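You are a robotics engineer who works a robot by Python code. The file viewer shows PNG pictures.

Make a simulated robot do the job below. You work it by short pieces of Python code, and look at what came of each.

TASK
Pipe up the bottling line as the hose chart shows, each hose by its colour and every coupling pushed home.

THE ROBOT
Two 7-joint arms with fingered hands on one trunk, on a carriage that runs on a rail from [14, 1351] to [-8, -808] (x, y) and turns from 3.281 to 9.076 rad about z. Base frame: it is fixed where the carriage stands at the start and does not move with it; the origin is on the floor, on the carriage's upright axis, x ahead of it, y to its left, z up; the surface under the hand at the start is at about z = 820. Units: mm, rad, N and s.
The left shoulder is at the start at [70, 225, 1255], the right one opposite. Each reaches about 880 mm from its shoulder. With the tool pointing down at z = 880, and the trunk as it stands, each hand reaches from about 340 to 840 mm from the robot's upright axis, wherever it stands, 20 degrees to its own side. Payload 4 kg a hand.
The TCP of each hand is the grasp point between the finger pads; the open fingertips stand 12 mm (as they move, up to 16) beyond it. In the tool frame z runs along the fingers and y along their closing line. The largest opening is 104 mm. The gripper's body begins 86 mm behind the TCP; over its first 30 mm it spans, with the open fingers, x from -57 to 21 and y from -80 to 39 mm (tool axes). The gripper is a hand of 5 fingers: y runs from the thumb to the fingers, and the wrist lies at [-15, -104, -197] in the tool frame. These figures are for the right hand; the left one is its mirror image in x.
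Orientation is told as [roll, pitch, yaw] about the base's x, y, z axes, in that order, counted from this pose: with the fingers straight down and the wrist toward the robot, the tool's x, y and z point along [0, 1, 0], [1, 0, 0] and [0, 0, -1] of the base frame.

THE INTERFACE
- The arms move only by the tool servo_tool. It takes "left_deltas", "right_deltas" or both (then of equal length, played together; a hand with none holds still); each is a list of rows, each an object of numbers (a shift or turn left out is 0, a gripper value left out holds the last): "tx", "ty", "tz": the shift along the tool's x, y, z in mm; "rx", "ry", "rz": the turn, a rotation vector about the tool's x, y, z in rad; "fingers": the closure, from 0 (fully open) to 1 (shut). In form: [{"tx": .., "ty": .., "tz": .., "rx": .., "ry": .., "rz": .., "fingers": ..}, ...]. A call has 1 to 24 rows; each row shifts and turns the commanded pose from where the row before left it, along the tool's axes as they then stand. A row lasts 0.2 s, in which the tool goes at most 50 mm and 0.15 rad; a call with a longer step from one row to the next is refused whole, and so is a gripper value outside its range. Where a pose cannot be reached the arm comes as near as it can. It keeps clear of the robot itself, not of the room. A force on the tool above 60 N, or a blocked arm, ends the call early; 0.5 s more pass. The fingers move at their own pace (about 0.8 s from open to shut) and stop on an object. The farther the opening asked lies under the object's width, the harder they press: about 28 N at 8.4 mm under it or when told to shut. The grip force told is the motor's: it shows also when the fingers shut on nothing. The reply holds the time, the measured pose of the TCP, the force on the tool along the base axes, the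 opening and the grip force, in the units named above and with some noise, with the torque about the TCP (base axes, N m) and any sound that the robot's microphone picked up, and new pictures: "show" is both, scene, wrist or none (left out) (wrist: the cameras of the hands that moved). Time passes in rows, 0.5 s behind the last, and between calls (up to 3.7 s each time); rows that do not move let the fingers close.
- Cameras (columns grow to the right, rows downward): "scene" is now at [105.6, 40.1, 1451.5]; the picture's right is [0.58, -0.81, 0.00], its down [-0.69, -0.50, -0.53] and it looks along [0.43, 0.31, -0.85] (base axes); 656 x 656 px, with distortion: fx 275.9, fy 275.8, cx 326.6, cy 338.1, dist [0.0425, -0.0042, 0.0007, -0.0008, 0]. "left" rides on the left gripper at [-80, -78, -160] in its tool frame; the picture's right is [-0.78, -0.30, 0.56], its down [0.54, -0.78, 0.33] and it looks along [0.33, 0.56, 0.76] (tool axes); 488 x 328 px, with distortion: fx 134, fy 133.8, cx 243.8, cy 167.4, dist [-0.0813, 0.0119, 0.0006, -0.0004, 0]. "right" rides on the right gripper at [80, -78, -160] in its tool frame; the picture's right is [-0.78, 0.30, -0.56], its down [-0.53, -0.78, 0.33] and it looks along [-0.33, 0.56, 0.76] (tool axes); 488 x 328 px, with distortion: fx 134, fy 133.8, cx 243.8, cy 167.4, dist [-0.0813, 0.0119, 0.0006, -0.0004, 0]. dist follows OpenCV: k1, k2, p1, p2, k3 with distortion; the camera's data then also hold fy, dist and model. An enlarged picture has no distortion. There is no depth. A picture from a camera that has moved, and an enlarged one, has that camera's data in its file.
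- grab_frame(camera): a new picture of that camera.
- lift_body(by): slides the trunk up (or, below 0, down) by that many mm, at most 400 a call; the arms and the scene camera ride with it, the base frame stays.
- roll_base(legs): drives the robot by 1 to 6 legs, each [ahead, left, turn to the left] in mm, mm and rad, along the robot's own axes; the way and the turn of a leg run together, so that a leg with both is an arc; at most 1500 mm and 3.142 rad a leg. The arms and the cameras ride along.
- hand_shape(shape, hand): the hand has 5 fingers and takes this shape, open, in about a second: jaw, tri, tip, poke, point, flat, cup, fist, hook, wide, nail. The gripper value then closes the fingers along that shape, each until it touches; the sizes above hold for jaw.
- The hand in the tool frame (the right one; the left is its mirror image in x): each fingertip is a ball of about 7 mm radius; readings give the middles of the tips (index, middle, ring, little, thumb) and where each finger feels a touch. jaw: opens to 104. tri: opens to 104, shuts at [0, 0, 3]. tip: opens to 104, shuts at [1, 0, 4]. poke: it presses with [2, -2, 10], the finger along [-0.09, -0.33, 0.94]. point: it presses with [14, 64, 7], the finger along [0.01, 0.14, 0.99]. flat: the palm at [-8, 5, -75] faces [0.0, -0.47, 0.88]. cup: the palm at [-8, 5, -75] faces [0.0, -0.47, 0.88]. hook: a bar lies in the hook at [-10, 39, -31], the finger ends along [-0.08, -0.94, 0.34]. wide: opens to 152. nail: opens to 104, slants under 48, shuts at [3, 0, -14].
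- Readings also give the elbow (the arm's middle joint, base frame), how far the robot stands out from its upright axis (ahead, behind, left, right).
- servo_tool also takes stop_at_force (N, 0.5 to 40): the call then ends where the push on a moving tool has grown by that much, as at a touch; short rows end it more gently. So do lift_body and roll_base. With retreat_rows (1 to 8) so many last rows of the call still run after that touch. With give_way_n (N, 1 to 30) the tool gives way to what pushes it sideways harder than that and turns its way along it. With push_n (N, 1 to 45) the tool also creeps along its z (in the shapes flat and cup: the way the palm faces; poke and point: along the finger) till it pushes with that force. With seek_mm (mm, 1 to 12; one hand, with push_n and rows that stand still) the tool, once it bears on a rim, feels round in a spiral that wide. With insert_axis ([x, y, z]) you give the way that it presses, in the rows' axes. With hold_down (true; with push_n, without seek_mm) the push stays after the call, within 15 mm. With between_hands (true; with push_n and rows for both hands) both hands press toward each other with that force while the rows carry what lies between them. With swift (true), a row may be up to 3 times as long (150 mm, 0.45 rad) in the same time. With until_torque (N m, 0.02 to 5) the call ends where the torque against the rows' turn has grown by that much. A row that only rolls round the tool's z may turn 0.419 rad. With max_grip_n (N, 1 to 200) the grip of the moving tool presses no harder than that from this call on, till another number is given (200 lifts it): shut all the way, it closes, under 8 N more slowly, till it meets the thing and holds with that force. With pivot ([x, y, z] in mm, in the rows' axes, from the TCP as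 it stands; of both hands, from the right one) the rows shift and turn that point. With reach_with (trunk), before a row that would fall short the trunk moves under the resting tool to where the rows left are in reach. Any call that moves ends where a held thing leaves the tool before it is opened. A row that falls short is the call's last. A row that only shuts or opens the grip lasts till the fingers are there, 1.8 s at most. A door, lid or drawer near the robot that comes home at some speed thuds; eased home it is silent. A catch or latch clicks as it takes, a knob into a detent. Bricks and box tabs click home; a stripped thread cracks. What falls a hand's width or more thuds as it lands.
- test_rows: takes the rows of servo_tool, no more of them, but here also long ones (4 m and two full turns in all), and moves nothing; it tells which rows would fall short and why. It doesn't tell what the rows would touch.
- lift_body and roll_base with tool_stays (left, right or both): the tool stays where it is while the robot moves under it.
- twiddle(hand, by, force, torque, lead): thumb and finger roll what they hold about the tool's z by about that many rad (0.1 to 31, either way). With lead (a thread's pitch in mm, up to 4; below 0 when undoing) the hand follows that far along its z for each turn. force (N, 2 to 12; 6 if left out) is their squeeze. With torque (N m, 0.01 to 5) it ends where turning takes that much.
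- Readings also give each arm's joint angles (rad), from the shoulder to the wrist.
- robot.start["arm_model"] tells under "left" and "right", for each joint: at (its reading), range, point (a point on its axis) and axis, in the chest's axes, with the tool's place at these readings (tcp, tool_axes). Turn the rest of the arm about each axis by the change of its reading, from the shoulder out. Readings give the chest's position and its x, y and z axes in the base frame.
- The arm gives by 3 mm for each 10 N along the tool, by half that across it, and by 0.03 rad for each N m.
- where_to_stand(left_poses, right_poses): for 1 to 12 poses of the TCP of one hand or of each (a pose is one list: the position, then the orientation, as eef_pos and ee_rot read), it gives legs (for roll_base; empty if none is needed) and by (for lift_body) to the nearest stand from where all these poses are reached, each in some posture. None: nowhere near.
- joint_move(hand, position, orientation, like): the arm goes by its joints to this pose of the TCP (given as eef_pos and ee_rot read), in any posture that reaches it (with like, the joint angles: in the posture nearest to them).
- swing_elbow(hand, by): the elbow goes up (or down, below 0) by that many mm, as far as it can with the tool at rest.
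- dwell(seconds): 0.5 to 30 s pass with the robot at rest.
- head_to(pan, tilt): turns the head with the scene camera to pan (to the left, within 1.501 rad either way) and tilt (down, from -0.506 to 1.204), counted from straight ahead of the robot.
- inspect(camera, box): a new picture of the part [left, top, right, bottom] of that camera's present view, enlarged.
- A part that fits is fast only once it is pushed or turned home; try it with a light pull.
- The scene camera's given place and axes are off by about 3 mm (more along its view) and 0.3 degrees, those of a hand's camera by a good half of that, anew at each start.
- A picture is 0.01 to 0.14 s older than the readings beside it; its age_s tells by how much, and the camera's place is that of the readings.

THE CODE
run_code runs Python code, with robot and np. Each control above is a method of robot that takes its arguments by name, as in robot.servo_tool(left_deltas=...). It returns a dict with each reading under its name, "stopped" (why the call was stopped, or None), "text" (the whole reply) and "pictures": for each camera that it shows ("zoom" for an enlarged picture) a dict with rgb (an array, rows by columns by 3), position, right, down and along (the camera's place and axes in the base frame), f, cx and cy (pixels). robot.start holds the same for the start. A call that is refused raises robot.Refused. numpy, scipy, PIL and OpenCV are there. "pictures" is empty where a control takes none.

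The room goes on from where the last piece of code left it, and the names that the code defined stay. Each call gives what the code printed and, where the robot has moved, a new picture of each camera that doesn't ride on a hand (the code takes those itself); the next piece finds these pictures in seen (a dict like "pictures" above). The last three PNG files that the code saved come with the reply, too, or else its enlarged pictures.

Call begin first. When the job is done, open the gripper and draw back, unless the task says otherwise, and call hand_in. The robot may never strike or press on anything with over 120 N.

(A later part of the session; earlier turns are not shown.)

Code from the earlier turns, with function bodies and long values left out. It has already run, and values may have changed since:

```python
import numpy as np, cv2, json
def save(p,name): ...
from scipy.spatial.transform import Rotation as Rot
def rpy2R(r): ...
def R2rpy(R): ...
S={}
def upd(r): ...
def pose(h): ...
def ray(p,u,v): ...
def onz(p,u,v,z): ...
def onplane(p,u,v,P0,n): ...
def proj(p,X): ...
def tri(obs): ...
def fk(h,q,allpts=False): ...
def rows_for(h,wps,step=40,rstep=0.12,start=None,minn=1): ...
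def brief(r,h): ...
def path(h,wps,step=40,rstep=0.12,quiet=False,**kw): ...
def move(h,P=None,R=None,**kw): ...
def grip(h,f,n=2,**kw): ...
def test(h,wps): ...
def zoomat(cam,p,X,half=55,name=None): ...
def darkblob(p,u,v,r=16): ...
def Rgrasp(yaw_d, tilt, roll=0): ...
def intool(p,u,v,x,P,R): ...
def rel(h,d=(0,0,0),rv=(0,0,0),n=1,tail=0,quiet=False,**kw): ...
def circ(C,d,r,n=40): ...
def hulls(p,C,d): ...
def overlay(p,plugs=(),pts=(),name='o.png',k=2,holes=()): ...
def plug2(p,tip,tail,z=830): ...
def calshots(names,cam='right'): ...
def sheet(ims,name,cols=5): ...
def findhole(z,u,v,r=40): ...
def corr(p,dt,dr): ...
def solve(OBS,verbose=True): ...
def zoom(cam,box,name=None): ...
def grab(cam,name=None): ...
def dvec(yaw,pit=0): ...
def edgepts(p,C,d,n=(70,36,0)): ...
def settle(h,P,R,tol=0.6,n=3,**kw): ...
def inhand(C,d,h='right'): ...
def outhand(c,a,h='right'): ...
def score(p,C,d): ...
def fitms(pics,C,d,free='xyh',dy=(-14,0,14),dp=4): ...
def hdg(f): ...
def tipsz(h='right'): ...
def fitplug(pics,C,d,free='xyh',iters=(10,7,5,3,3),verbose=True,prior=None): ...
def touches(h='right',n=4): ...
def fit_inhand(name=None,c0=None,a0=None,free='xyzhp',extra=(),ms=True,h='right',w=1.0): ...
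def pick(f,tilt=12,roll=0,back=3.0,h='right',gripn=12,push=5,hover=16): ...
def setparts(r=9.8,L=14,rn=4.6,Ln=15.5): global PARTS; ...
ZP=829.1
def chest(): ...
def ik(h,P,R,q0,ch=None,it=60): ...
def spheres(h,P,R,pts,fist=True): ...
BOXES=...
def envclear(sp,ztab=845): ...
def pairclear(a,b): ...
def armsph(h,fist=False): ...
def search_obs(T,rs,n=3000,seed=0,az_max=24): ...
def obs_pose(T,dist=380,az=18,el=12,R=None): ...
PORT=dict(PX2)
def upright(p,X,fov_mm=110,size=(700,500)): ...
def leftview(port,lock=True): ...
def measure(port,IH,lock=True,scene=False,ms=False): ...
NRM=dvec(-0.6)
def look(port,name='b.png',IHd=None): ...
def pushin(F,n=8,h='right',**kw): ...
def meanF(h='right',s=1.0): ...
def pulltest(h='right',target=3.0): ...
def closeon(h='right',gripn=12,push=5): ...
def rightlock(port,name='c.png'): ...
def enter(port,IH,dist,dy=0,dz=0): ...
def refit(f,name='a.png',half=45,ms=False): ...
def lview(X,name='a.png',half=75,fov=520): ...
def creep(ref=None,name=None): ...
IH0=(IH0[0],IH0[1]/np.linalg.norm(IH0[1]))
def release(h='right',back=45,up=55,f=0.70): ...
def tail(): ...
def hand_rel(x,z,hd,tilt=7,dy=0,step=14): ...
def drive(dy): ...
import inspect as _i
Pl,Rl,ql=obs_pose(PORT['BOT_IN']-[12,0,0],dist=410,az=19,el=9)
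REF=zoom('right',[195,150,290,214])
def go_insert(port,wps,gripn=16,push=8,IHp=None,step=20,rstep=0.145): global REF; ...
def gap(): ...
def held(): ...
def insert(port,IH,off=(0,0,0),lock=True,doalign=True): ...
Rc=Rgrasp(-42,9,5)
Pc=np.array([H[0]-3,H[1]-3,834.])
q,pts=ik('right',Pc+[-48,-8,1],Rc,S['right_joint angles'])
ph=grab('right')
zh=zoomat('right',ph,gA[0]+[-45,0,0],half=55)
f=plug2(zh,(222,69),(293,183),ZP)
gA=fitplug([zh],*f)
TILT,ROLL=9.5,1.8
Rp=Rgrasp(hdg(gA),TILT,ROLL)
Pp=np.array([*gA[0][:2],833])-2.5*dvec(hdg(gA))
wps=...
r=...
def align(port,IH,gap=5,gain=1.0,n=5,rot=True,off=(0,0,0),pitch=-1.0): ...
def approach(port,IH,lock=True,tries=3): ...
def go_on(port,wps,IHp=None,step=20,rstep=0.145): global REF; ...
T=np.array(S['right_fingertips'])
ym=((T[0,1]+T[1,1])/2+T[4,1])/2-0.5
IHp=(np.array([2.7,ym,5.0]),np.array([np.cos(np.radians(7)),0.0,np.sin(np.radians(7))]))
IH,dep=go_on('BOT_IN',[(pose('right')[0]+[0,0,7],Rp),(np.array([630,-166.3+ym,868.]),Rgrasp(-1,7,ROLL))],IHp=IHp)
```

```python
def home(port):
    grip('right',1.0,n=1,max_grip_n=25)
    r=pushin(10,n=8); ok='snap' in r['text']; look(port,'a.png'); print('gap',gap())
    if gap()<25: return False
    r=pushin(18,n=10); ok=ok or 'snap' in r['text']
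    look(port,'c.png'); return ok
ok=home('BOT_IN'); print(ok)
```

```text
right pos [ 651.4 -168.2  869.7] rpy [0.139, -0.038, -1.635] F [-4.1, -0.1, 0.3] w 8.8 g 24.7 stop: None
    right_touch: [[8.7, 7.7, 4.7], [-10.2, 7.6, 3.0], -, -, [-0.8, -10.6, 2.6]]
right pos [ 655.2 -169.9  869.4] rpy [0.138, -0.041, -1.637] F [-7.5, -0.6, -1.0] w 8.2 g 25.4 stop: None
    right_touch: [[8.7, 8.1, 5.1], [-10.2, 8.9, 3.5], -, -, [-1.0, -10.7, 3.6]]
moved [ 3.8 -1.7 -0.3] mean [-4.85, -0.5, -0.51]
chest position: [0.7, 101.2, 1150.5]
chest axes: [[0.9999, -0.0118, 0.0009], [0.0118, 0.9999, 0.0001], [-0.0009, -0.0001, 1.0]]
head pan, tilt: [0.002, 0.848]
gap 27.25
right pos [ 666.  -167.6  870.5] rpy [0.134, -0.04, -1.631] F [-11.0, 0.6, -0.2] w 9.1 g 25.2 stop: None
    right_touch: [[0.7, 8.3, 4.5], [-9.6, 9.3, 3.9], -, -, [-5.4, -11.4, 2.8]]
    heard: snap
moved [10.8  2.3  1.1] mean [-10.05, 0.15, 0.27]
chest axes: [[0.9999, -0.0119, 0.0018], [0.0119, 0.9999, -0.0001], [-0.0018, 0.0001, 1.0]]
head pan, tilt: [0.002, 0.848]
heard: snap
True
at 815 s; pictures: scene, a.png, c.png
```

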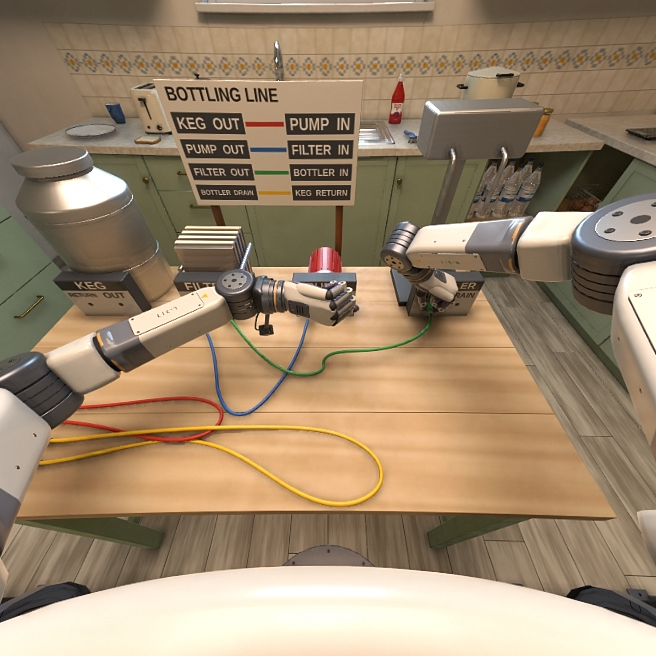

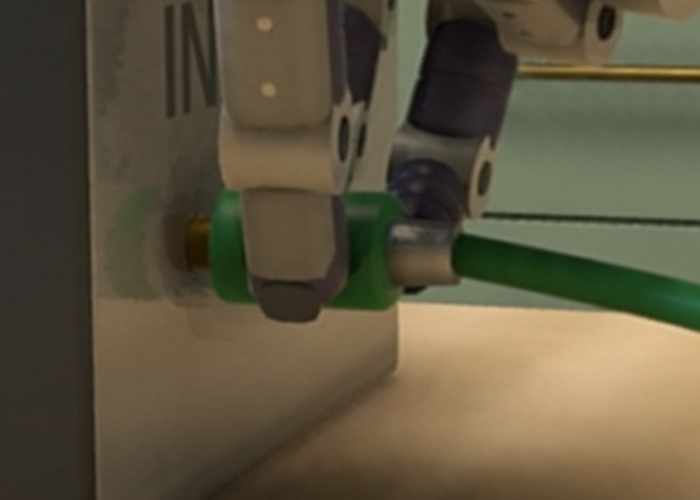

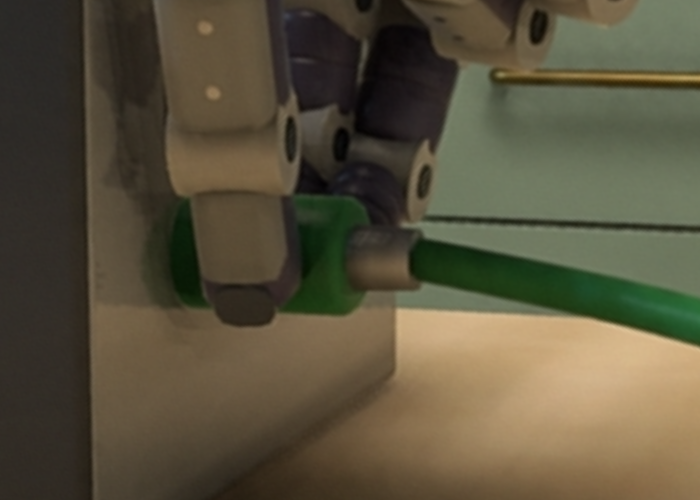

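```python
pulltest(); look('BOT_IN','a.png'); release(); look('BOT_IN','c.png')
# locate the drain hole while the cameras are near
X=rightlock('BOT_DR','b.png')
```

```text
F [-11.7   0.6   0.4] [ 665.9 -168.   869.9]
  F [-13.3  -0.8  -0.6] [ 662.7 -168.8  868.8]
  F [-10.3  -0.4   0.1] [ 662.5 -168.9  868.7]
  F [-6.5  0.   0.1] [ 663.5 -168.7  870. ]
  F [-3.1 -1.2 -1. ] [ 663.1 -168.4  870.1]
  F [-1.8 -1.   0.1] [ 662.7 -169.5  869.3]
  F [-1.1 -0.2  0.1] [ 662.7 -169.5  869.3]
  F [ 2.2 -0.4 -0.1] [ 662.5 -169.6  869.2]
right pos [ 662.4 -169.6  869.2] rpy [0.144, -0.038, -1.633] F [1.2, -0.6, 0.4] w 32.5 g 0.1 stop: None
right pos [ 617.3 -167.3  923.4] rpy [0.145, -0.037, -1.633] F [-1.3, 0.3, 0.3] w 32.5 g 0.0 stop: None
hole by right cam - model [2.3 1.2 0. ]
at 827 s; pictures: scene, a.png, c.png, b.png
```

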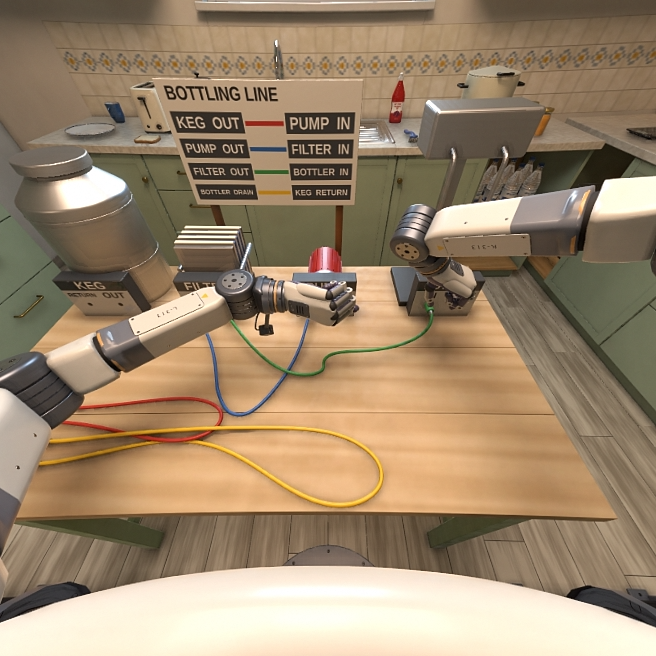

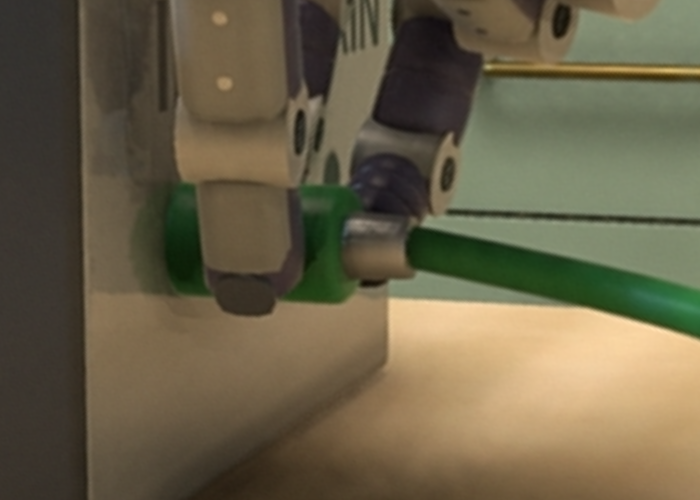

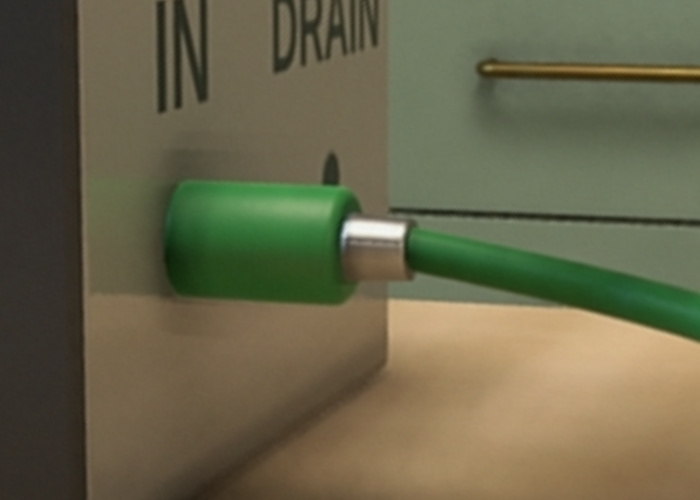

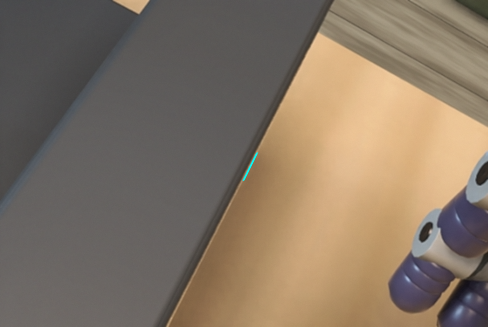

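```python
r=test('left',[(Pl+[0,130,60],Rl),(np.array([430,521,1119.]),Rl)])
path('left',[(Pl+[0,130,60],Rl),(np.array([430,521,1119.]),Rl)],step=45)
move('right',np.array([540,-250,920.]),Rgrasp(0,11,0),step=30)
X=rightlock('BOT_DR','b.png')
X=None
move('right',np.array([500,-150,960.]),Rgrasp(20,5,0),step=40)
r=upd(robot.lift_body(by=110)); print(pose('right')[0],pose('left')[0],S['trunk travel left (down, up)'])
drive(400)
print(pose('left')[0])
p=grab('scene','s.png')
```

```text
every row is in reach
left fingertips at the last pose, as now bent (base frame): [[401.0, 573.0, 1112.0], [402.0, 574.0, 1127.0], [400.0, 580.0, 1143.0], [397.0, 583.0, 1155.0], [404.0, 528.0, 1098.0]]
left pos [ 430.   521.7 1117.1] rpy [1.599, 0.054, -2.547] F [-0.3, -0.8, 0.4] w 0.0 g 0.0 stop: None
right pos [ 539.7 -250.4  921.9] rpy [0.192, 0.003, -1.578] F [0.8, 0.1, 0.5] w 32.5 g 0.1 stop: None
hole by right cam - model [0.1 0.  0. ]
right pos [ 499.  -147.9  958.8] rpy [0.084, 0.001, -1.217] F [0.4, 0.5, -0.5] w 32.5 g 0.1 stop: None
[ 499.1 -147.9 1068.3] [ 430.4  522.  1227.5] [-754.0, 186.0]
base [7.0, 501.9, -0.012] hand [ 500.8  246.5 1070. ] stop None g 0.0 32.5 F [0.3, -0.1, 0.4]
[ 434.5  916.8 1228.4]
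at 838 s; pictures: scene, b.png, s.png
```

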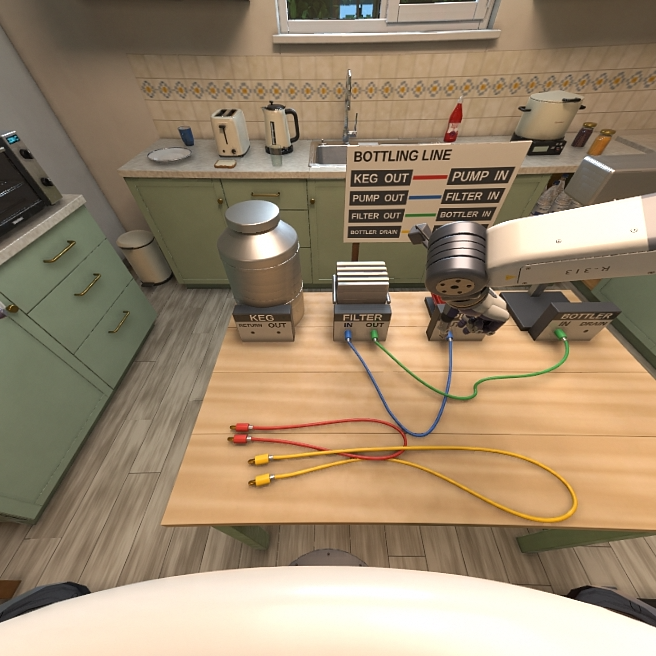

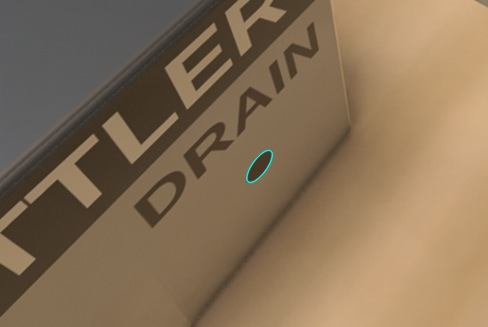

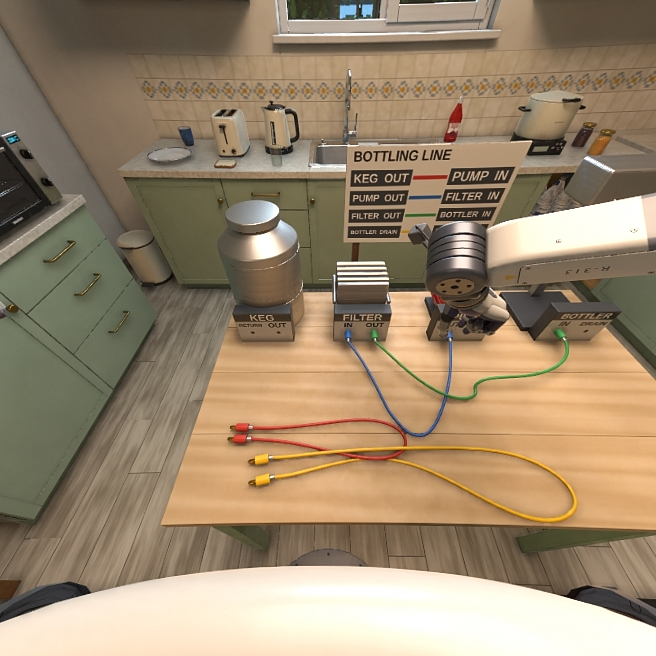

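```python
ps=grab('scene')
z1=zoomat('scene',ps,np.array([360,670,829.]),half=48); save(z1['rgb'],'a.png')
z2=zoomat('scene',ps,np.array([370,400,825.]),half=75); save(z2['rgb'],'b.png')
# top view mosaic
def topview(p,x0=200,x1=760,y0=-420,y1=850,s=0.8,z=824):
    ys=np.arange(y1,y0,-1/s); xs=np.arange(x1,x0,-1/s); Y,X_=np.meshgrid(ys,xs)
    uv=proj(p,np.stack([X_.ravel(),Y.ravel(),np.full(X_.size,z)],1)).reshape(*X_.shape,2).astype(np.float32)
    im=cv2.remap(p['rgb'],uv[...,0],uv[...,1],cv2.INTER_CUBIC).copy()
    for y in range(int(np.ceil(y0/100))*100,int(y1),100):
        u=int((y1-y)*s); cv2.line(im,(u,0),(u,8),(255,255,255),1); cv2.putText(im,str(y),(u-12,20),0,0.4,(255,255,255),1)
        for x in range(int(np.ceil(x0/100))*100,int(x1),100): cv2.circle(im,(u,int((x1-x)*s)),1,(0,0,0),-1)
    for x in range(int(np.ceil(x0/100))*100,int(x1),100): cv2.putText(im,str(x),(2,int((x1-x)*s)+4),0,0.4,(255,255,255),1)
    return im
save(topview(ps),'c.png')
```

```text
at 838 s; pictures: a.png, b.png, c.png
```

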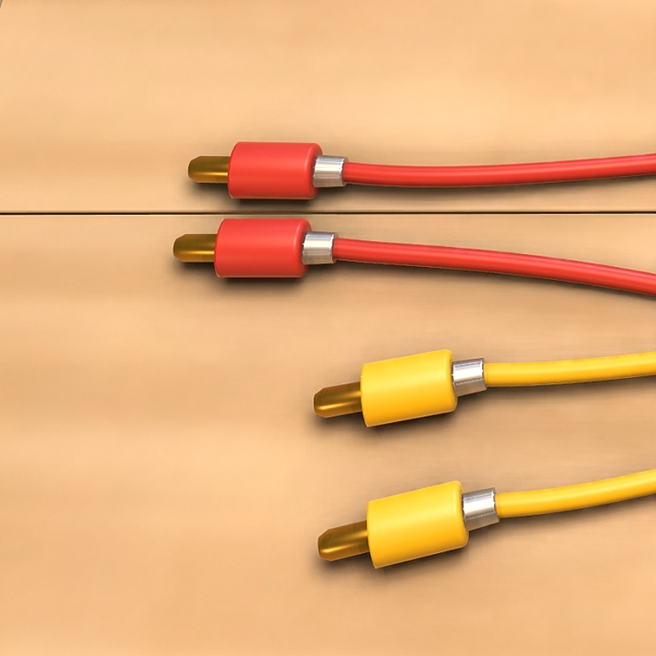

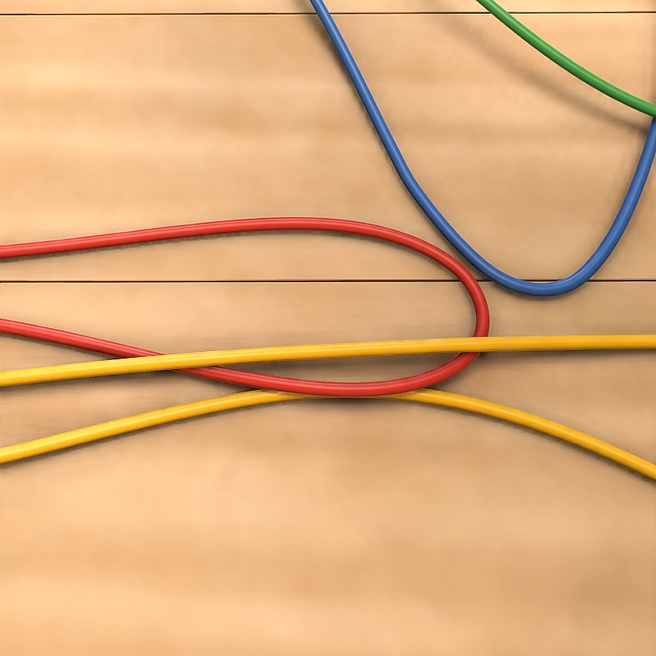

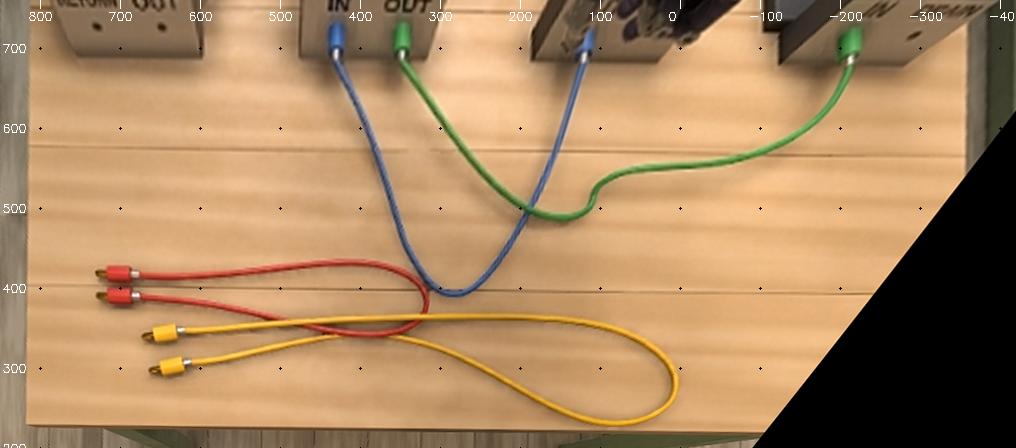

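```python
PL={}
for k,(a,b) in dict(r2=((188,171),(347,172)),r1=((174,249),(336,247)),y2=((314,405),(485,373)),y1=((318,548),(496,506))).items():
    PL[k]=fitplug([z1],*plug2(z1,a,b,ZP))
overlay(z1,list(PL.values()),name='a.png',k=1)
r=upd(robot.dwell(seconds=0.5)); print(r['text'])
print(BOXES); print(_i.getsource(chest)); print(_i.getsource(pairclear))
```

```text
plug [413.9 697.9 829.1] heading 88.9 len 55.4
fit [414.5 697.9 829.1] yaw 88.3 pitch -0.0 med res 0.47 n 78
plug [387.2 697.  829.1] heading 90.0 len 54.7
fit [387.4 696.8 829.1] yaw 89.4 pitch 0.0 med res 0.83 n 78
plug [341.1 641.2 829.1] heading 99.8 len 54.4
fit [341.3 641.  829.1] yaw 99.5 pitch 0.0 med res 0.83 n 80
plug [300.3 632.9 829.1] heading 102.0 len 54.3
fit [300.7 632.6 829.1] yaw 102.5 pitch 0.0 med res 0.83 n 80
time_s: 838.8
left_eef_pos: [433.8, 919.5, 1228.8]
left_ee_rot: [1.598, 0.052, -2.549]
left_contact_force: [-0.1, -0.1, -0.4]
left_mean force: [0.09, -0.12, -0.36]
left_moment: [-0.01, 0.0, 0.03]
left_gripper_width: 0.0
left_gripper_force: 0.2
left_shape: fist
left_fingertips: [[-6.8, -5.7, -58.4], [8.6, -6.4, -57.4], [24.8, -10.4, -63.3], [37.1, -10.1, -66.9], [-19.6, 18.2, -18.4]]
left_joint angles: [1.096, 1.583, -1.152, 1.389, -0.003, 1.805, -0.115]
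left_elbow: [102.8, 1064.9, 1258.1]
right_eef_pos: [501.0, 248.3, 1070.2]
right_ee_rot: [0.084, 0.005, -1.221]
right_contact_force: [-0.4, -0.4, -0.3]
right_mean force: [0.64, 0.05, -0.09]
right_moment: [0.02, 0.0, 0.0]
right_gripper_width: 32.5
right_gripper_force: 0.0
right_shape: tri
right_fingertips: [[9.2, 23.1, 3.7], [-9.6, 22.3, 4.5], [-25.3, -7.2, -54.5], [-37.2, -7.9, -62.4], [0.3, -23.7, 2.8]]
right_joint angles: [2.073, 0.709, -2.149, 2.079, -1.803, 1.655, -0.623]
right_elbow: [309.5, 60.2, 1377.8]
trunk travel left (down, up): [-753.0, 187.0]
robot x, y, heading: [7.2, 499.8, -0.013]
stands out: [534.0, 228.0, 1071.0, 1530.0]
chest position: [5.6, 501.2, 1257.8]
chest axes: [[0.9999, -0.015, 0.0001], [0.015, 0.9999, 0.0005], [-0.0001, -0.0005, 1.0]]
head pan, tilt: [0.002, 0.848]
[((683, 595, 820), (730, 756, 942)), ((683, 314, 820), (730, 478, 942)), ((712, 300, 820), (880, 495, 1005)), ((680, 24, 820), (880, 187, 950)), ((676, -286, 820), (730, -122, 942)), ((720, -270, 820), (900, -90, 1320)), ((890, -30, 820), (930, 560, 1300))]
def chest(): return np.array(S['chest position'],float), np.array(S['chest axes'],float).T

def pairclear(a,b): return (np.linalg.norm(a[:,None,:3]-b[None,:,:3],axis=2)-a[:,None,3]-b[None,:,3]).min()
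at 839 s; pictures: scene, a.png
```

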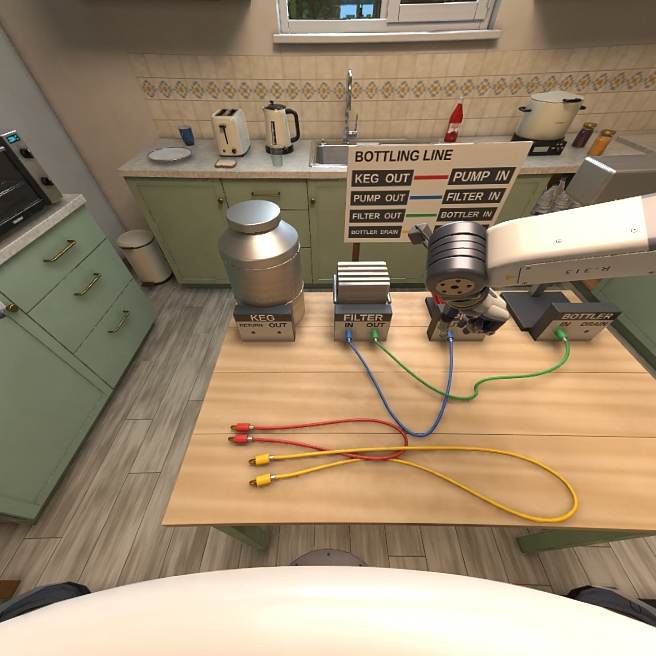

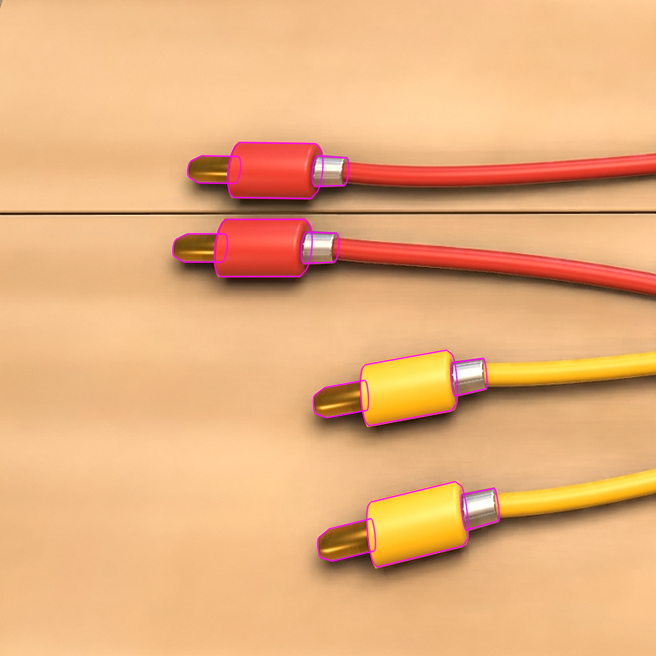

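```python
drive(300)
f=PL['r2']; TILT,ROLL=5,1.0
Rp=Rgrasp(hdg(f),TILT,ROLL); Pp=np.array([*f[0][:2],833])
W=[(np.array([440,640,960.]),Rgrasp(70,5,0)),(Pp+[10,0,25],Rp),(Pp,Rp),(np.array([440,700,870.]),Rgrasp(78,10,0)),(np.array([500,685,890.]),Rgrasp(48,12,0)),(np.array([560,620,895.]),Rgrasp(15,12,0)),(np.array([595,530,895.]),Rgrasp(-15,12,0)),(np.array([600,440,895.]),Rgrasp(-35,12,0)),(np.array([590,440,835.]),Rgrasp(-35,8,0))]
r=test('right',W)
q=np.array(S['right_joint angles'])
for P,R in W:
    q2,pts=ik('right',P,R,q)
    if q2 is None: print('no ik',P); continue
    q=q2; print(P,np.round(q,2).tolist(),'env %.0f'%envclear(spheres('right',P,R,pts),780))
```

```text
base [8.2, 797.9, -0.016] hand [ 504.3  538.6 1069.4] stop None g 0.1 32.5 F [1.0, -0.2, -0.3]
every row is in reach
right fingertips at the last pose, as now bent (base frame): [[585.0, 418.0, 833.0], [571.0, 429.0, 830.0], [568.0, 467.0, 886.0], [558.0, 475.0, 891.0], [605.0, 462.0, 832.0]]
[440. 640. 960.] [1.87, 0.62, -2.3, 2.37, -2.43, 1.34, -0.81] env 182
no ik [424.5 697.9 858. ]
no ik [414.5 697.9 833. ]
[440. 700. 870.] [1.61, 0.46, -2.35, 2.2, -2.73, 1.25, -0.7] env 90
[500. 685. 890.] [1.57, 0.42, -2.16, 2.02, -2.42, 1.46, -0.49] env 109
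[560. 620. 895.] [1.53, 0.43, -2.05, 1.72, -2.15, 1.61, -0.34] env 104
[595. 530. 895.] [1.49, 0.47, -1.97, 1.41, -1.96, 1.69, -0.23] env 37
[600. 440. 895.] [1.46, 0.55, -1.94, 1.21, -1.86, 1.72, -0.19] env 50
[590. 440. 835.] [1.36, 0.51, -1.95, 1.08, -1.85, 1.64, -0.26] env -2
at 841 s; pictures: scene
```

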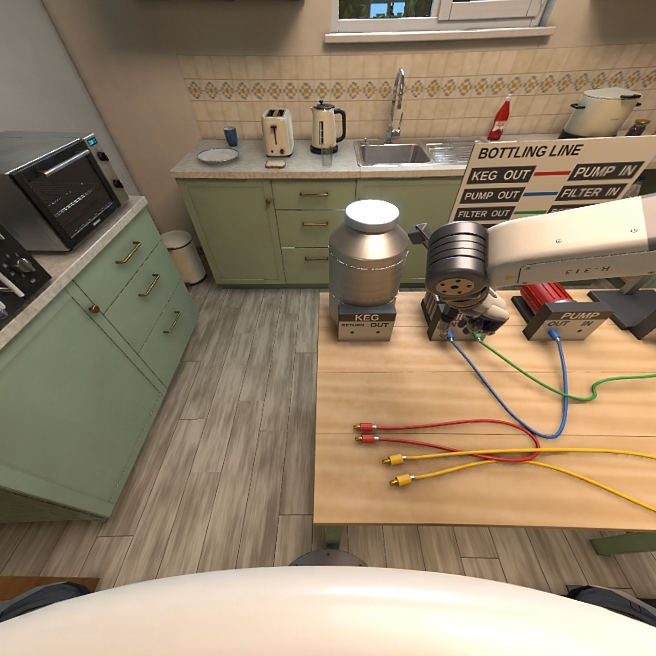

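```python
TILT,ROLL=4,0.7
Rp=Rgrasp(hdg(PL['r2']),TILT,ROLL)
path('right',[W[0],(np.array([424,690,868.]),Rp)],step=35,rstep=0.12)
ph=grab('right'); zh=zoomat('right',ph,(PL['r2'][0]+PL['r1'][0])/2,half=50)
for k in ['r2','r1']: PL[k]=fitms([zh],*PL[k])
overlay(zh,[PL['r2'],PL['r1']],name='a.png',k=2)
```

```text
right pos [426.3 693.  866.8] rpy [0.07, -0.01, -0.027] F [0.1, 0.7, -0.9] w 32.5 g 0.1 stop: None
score 15.0 fit [413.9 698.3 829.1] yaw 88.2 pitch -0.0 med res 0.83 n 74
score 16.2 fit [387.  697.1 829.1] yaw 89.6 pitch 0.0 med res 0.83 n 77
at 844 s; pictures: scene, a.png
```

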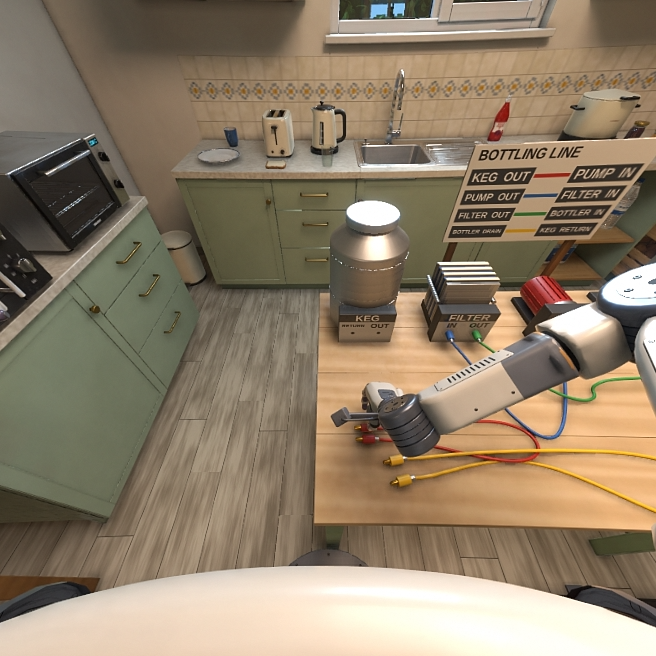

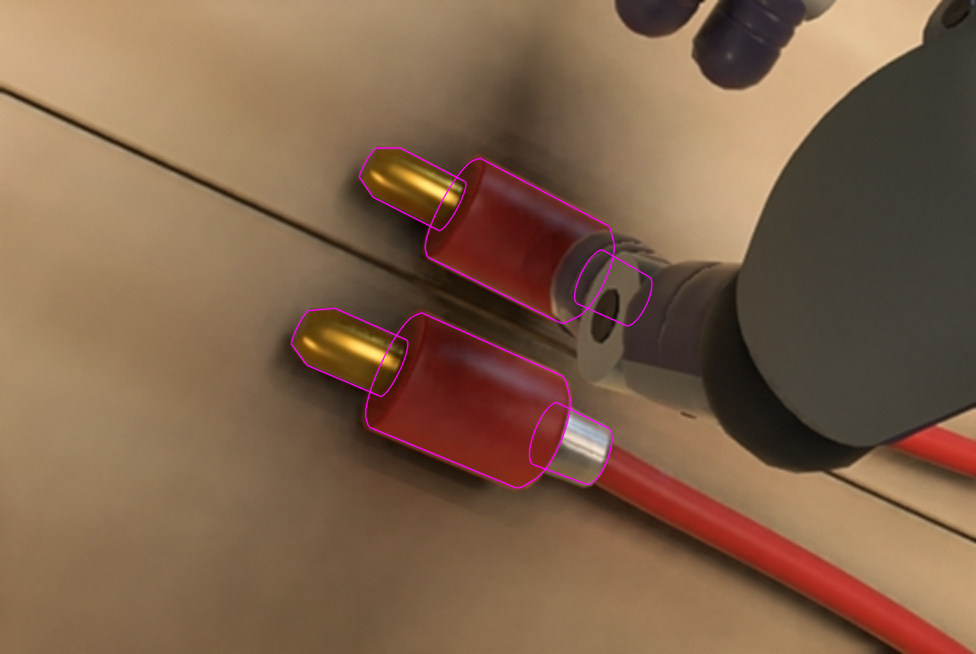

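```python
G=(PL['r2'][0]+PL['r1'][0])/2
Pt=np.array([G[0],G[1]-1.0,833.])-Rp@np.array([0,-24,0.]); Pt[2]=833
move('right',Pt+[0,0,20],Rp,step=8,quiet=True); upd(robot.dwell(seconds=0.5))
e=Pt-pose('right')[0]; print(e)
r=rel('right',(e[0]*0.8,e[1]*0.8,e[2]-2),n=12,stop_at_force=4); tipsz('right')
ph=grab('right'); zh=zoomat('right',ph,G,half=45); save(cv2.resize(zh['rgb'],None,fx=1.5,fy=1.5),'a.png')
```

```text
[  1.4   0.4 -21.2]
right pos [423.8 694.2 832.6] rpy [0.07, -0.012, -0.028] F [1.1, -0.5, 2.6] w 31.7 g 0.0 stop: stopped in row 12 (right hand): the force on the tool changed by as much as was asked; the commanded pose now lies on the row's line, as far along as the tool got
    right_touch: [-, [-13.1, 20.5, 12.1], -, -, -]
tips tool [[9.2, 23.1, 3.7], [-9.6, 22.3, 4.5], [0.0, -23.1, 3.5]] z [829.8 827.7 828.8]
at 848 s; pictures: scene, a.png
```

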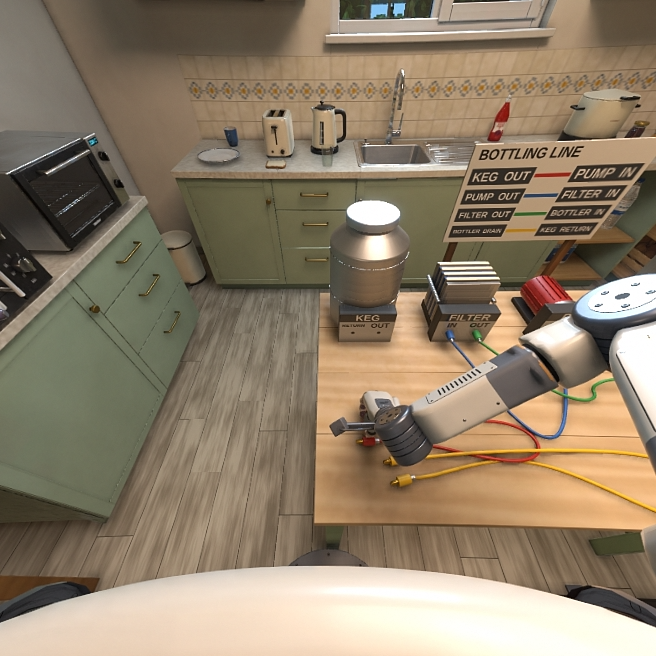

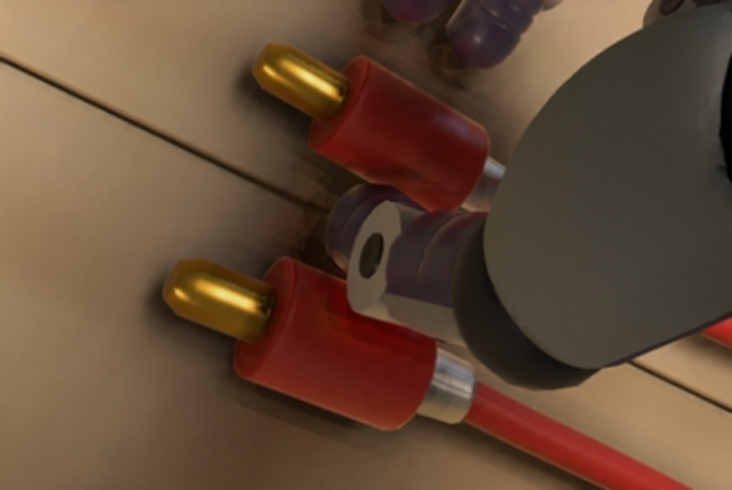

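```python
f=fitms([zh],PL['r2'][0]+[3,0,0],PL['r2'][1]); c,a=inhand(*f)
P,R=pose('right'); d=R@np.array([c[0]-0.5,c[1]+0.5,0]); d[2]=1.0
rel('right',d,n=2,quiet=True)
f=refit(f,'a.png',half=42,ms=True); inhand(*f)
closeon(gripn=22,push=5); print(gap())
REF=zoom('right',[195,150,290,214],'b.png')
```

```text
score 13.9 fit [419.8 697.8 829.1] yaw 87.8 pitch -0.0 med res 0.47 n 80
in hand [ 3.2 -4.2  3.7] tilt 4.0 skew 0.6
score 14.6 fit [418.1 697.9 829.1] yaw 86.6 pitch -0.0 med res 0.47 n 80
in hand [-0.6 -1.4  3.6] tilt 4.0 skew 1.8
right pos [419.1 699.2 831. ] rpy [0.07, -0.012, -0.028] F [0.4, -1.1, 6.0] w 30.5 g 0.1 stop: None
    right_touch: [-, [-13.6, 20.7, 12.4], -, -, [0.1, -25.7, 11.8]]
tips tool [[9.2, 23.1, 3.7], [-8.6, 21.7, 3.6], [0.0, -23.1, 3.5]] z [828.2 827.1 827.2]
right pos [418.9 699.6 830.9] rpy [0.072, -0.015, -0.028] F [-1.4, 0.0, 3.1] w 12.3 g 22.0 stop: None
    right_touch: [[9.0, 10.3, 3.4], [-10.1, 10.1, 4.1], -, -, [-0.2, -9.9, 4.4]]
tips tool [[9.0, 14.6, 3.8], [-8.9, 14.9, 4.2], [-0.6, -14.4, 3.6]] z [828.  826.3 827.1]
29.15
at 852 s; pictures: scene, a.png, b.png
```

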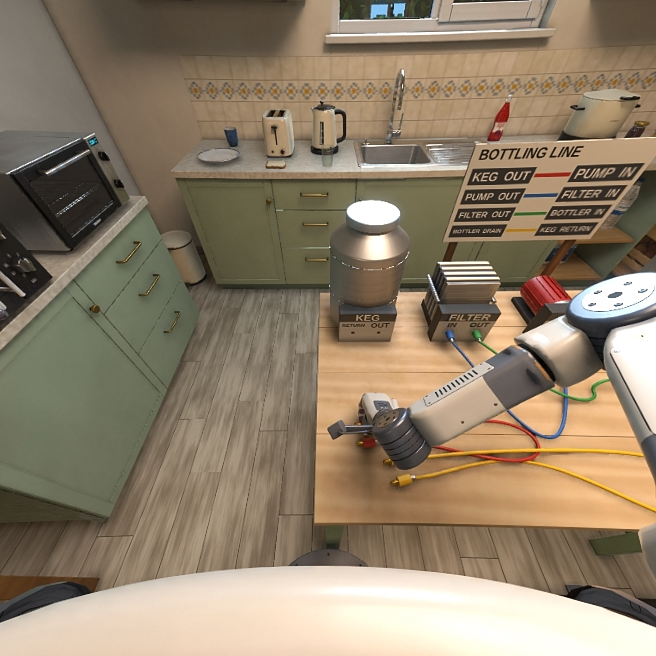

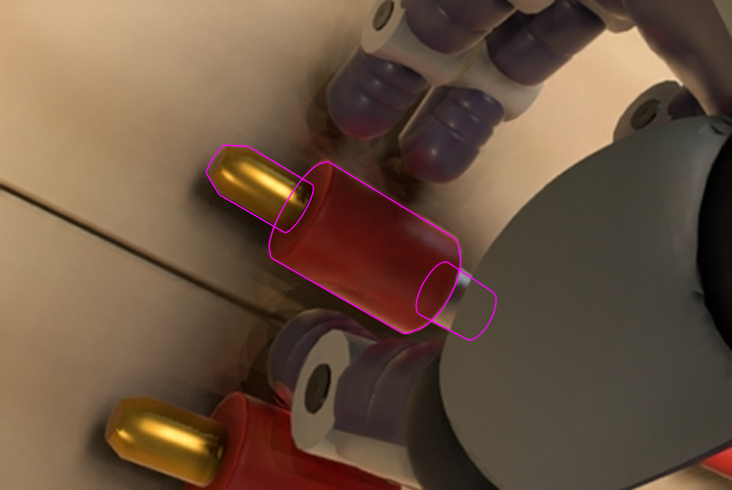

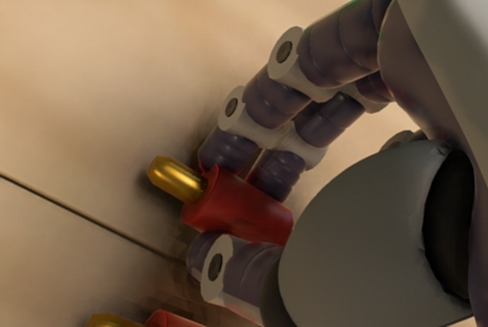

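```python
W=[(pose('right')[0]+[3,0,14],Rp),(np.array([445,703,856.]),Rgrasp(76,6,0.7)),(np.array([505,690,862.]),Rgrasp(45,7,0.7)),(np.array([560,625,862.]),Rgrasp(10,7,0.7)),(np.array([585,530,858.]),Rgrasp(-25,6,0.7)),(np.array([585,520,835.]),Rgrasp(-28,4,0.7))]
r=test('right',W)
if 'every row' in r['text']:
    r=path('right',W,step=25,rstep=0.12); creep(name='a.png'); print(gap())
    ps=grab('scene'); save(topview(ps,y0=-100),'c.png')
    lview(np.array([480,480,830.]),'b.png',half=110,fov=700)
```

```text
every row is in reach
right fingertips at the last pose, as now bent (base frame): [[587.0, 502.0, 832.0], [571.0, 510.0, 831.0], [563.0, 539.0, 892.0], [554.0, 545.0, 898.0], [592.0, 531.0, 832.0]]
right pos [587.  516.7 834.3] rpy [0.075, -0.013, -2.062] F [0.7, 0.6, -1.5] w 12.4 g 21.7 stop: None
    right_touch: [[9.4, 9.5, 3.7], [-8.1, 10.0, 3.2], -, -, [0.5, -9.0, 3.4]]
nipple shift px [-0.9 -5.9] grip 21.7 w 12.4
27.2
at 857 s; pictures: scene, a.png, c.png, b.png
```

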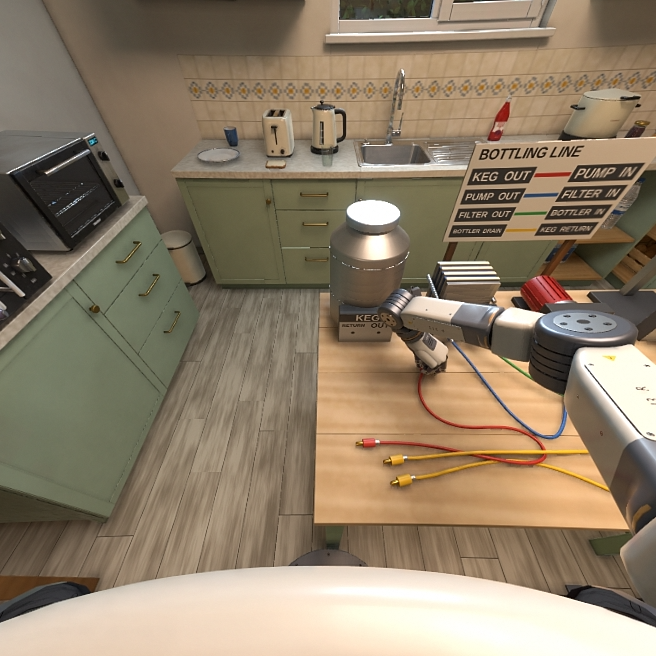

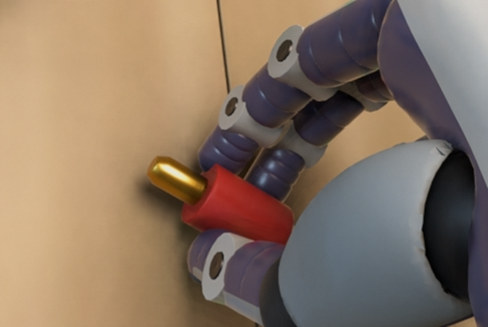

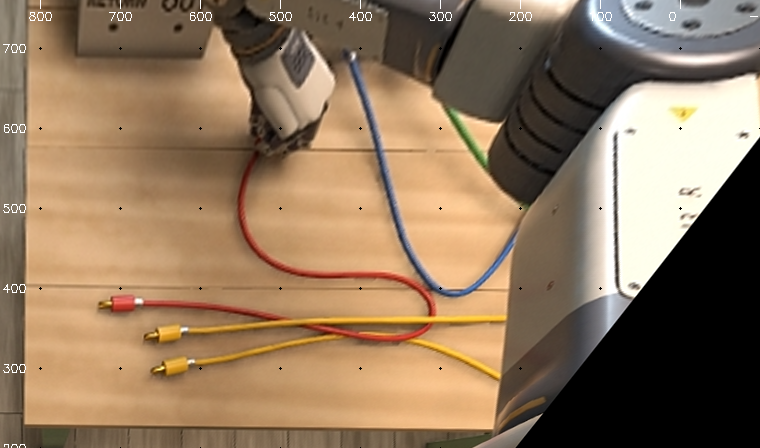

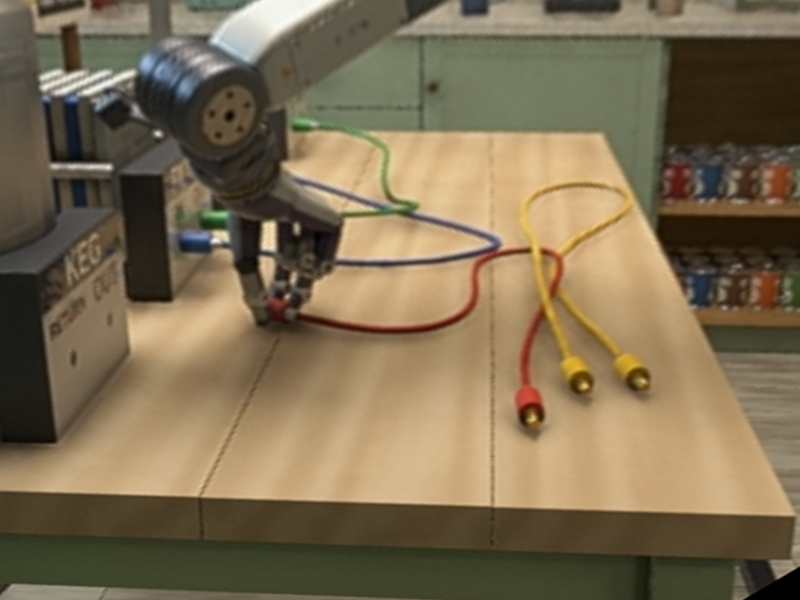

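```python
W=[(np.array([590,505,880.]),Rgrasp(-32,10,0.7)),(np.array([592,480,922.]),Rgrasp(-38,16,0.7))]
W2=[(np.array([588,480,870.]),Rgrasp(-36,10,0.7)),(np.array([585,480,836.]),Rgrasp(-33,4,0.7))]
r=test('right',W+W2)
for P,R in W: print('cam',P+R@np.array([84,-85,-169.]))
if 'every row' in r['text']:
    r=path('right',W,step=30,rstep=0.12); s=creep()
    if s<10 and held():
        drive(-420); creep(name='a.png'); print(gap())
        ps=grab('scene'); save(topview(ps,y0=-200),'b.png')
        dy=pose('right')[0][1]-480
        if held(): path('right',[(P+[0,dy,0],R) for P,R in W2],step=25)
    else:
        path('right',[(np.array([587,510,836.]),Rgrasp(-30,4,0.7))],step=25)
    creep()
    ps=grab('scene'); save(topview(ps,y0=-200),'c.png')
```

```text
every row is in reach
right fingertips at the last pose, as now bent (base frame): [[584.0, 465.0, 834.0], [570.0, 474.0, 833.0], [561.0, 503.0, 901.0], [552.0, 510.0, 905.0], [591.0, 493.0, 834.0]]
cam [ 681.5  550.7 1060. ]
cam [ 672.6  527.7 1106.6]
right pos [591.4 481.3 923.4] rpy [0.279, -0.011, -2.235] F [0.2, 0.9, -0.2] w 12.3 g 22.4 stop: None
    right_touch: [[8.5, 9.9, 4.1], [-8.1, 10.4, 2.5], -, -, [0.2, -8.9, 2.1]]
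nipple shift px [ 0.4 -5.9] grip 22.4 w 12.3
base [2.8, 374.5, -0.02] hand [585.4  60.5 923.4] stop None g 22.2 12.4 F [-0.3, 0.3, -0.2]
nipple shift px [ 0.4 -7.2] grip 22.2 w 12.4
28.25
right pos [583.9  61.9 835.4] rpy [0.064, -0.011, -2.146] F [-0.7, -0.5, -0.6] w 12.6 g 22.1 stop: None
    right_touch: [[7.8, 10.5, 3.6], [-7.4, 9.8, 2.8], -, -, [-1.1, -8.9, 2.7]]
nipple shift px [ 0.9 -4.4] grip 22.1 w 12.6
at 863 s; pictures: scene, a.png, b.png, c.png
```

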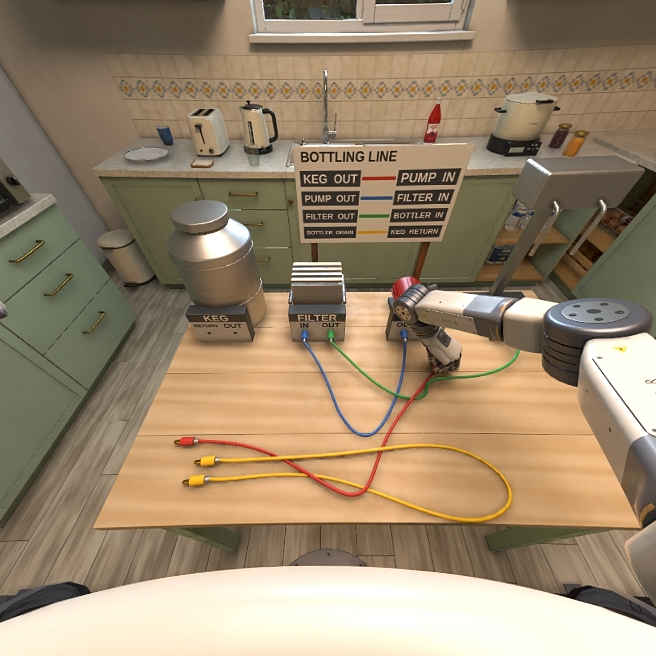

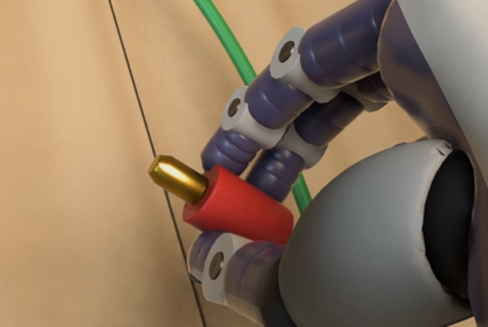

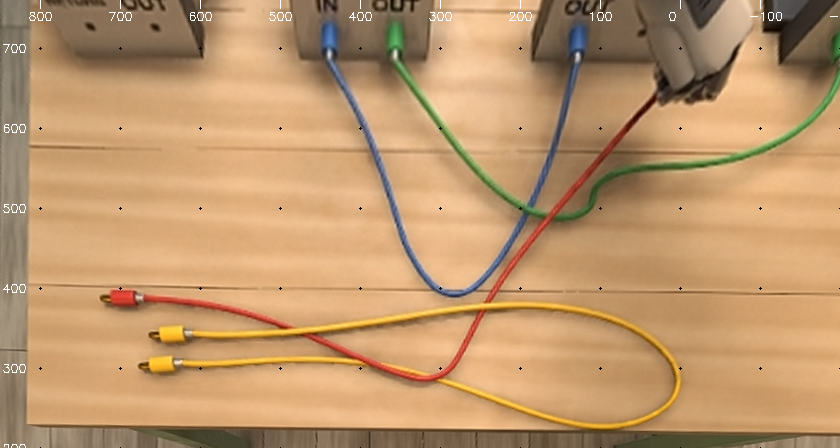

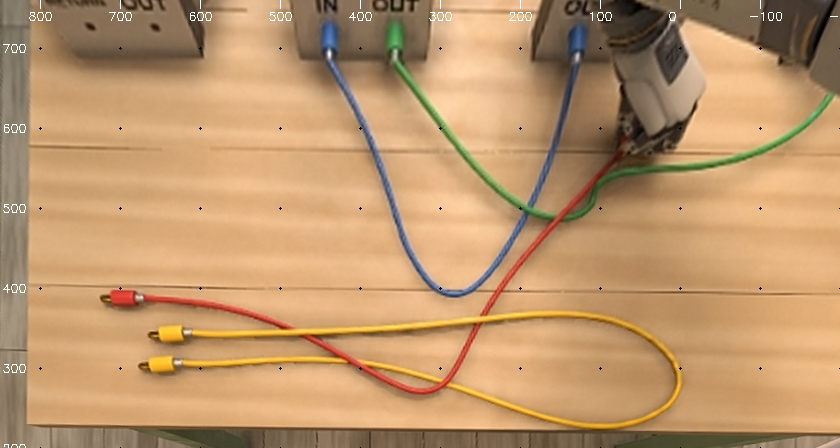

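```python
move('right',np.array([608,52,835.]),Rgrasp(-30,4,0.7),step=10)
r=rel('right',(0,0,-5),n=5,stop_at_force=3)
grip('right',0.72,n=2,max_grip_n=200)
P,R=pose('right'); f=(np.array([P[0],P[1],ZP]),dvec(-30))
f=refit(f,'a.png',half=42,ms=True); inhand(*f)
Pl,Rl,ql=obs_pose(PORT['PUMP_IN']-[12,0,0],dist=440,az=18,el=15)
r=test('left',[(Pl+[0,130,50],Rl),(Pl,Rl)])
```

```text
right pos [608.3  51.3 835.1] rpy [0.074, -0.014, -2.093] F [-0.5, -0.2, -0.6] w 12.6 g 22.0 stop: None
    right_touch: [[7.6, 9.5, 4.1], [-9.4, 9.8, 3.1], -, -, [-1.0, -9.2, 3.0]]
right pos [609.1  51.6 833.2] rpy [0.077, -0.013, -2.093] F [-0.1, 1.0, -0.9] w 12.3 g 22.1 stop: stopped in row 5 (right hand): the force on the tool changed by as much as was asked; the commanded pose now lies on the row's line, as far along as the tool got
    right_touch: [[8.4, 9.3, 3.6], [-7.9, 10.0, 2.6], -, -, [-1.3, -8.7, 3.6]]
right pos [609.2  51.9 833.2] rpy [0.077, -0.013, -2.093] F [0.3, -0.5, -0.8] w 30.2 g 0.1 stop: None
    right_touch: [-, -, -, -, [-4.3, -25.1, 12.2]]
score 15.9 fit [607.9  53.4 829.1] yaw -36.5 pitch 0.0 med res 0.47 n 72
in hand [-2.1 -0.7  3.9] tilt 4.5 skew 6.6
obs [ 558.2  295.  1058.4] cam [538.5 471.6 977.8] q [1.23, 0.6, -1.64, 1.56, 0.06, 0.65, -0.48] env 101 pair 103 img [0.84, -0.08]
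every row is in reach
left fingertips at the last pose, as now bent (base frame): [[530.0, 344.0, 1051.0], [531.0, 345.0, 1066.0], [530.0, 351.0, 1082.0], [527.0, 354.0, 1094.0], [534.0, 299.0, 1037.0]]
at 867 s; pictures: scene, a.png
```

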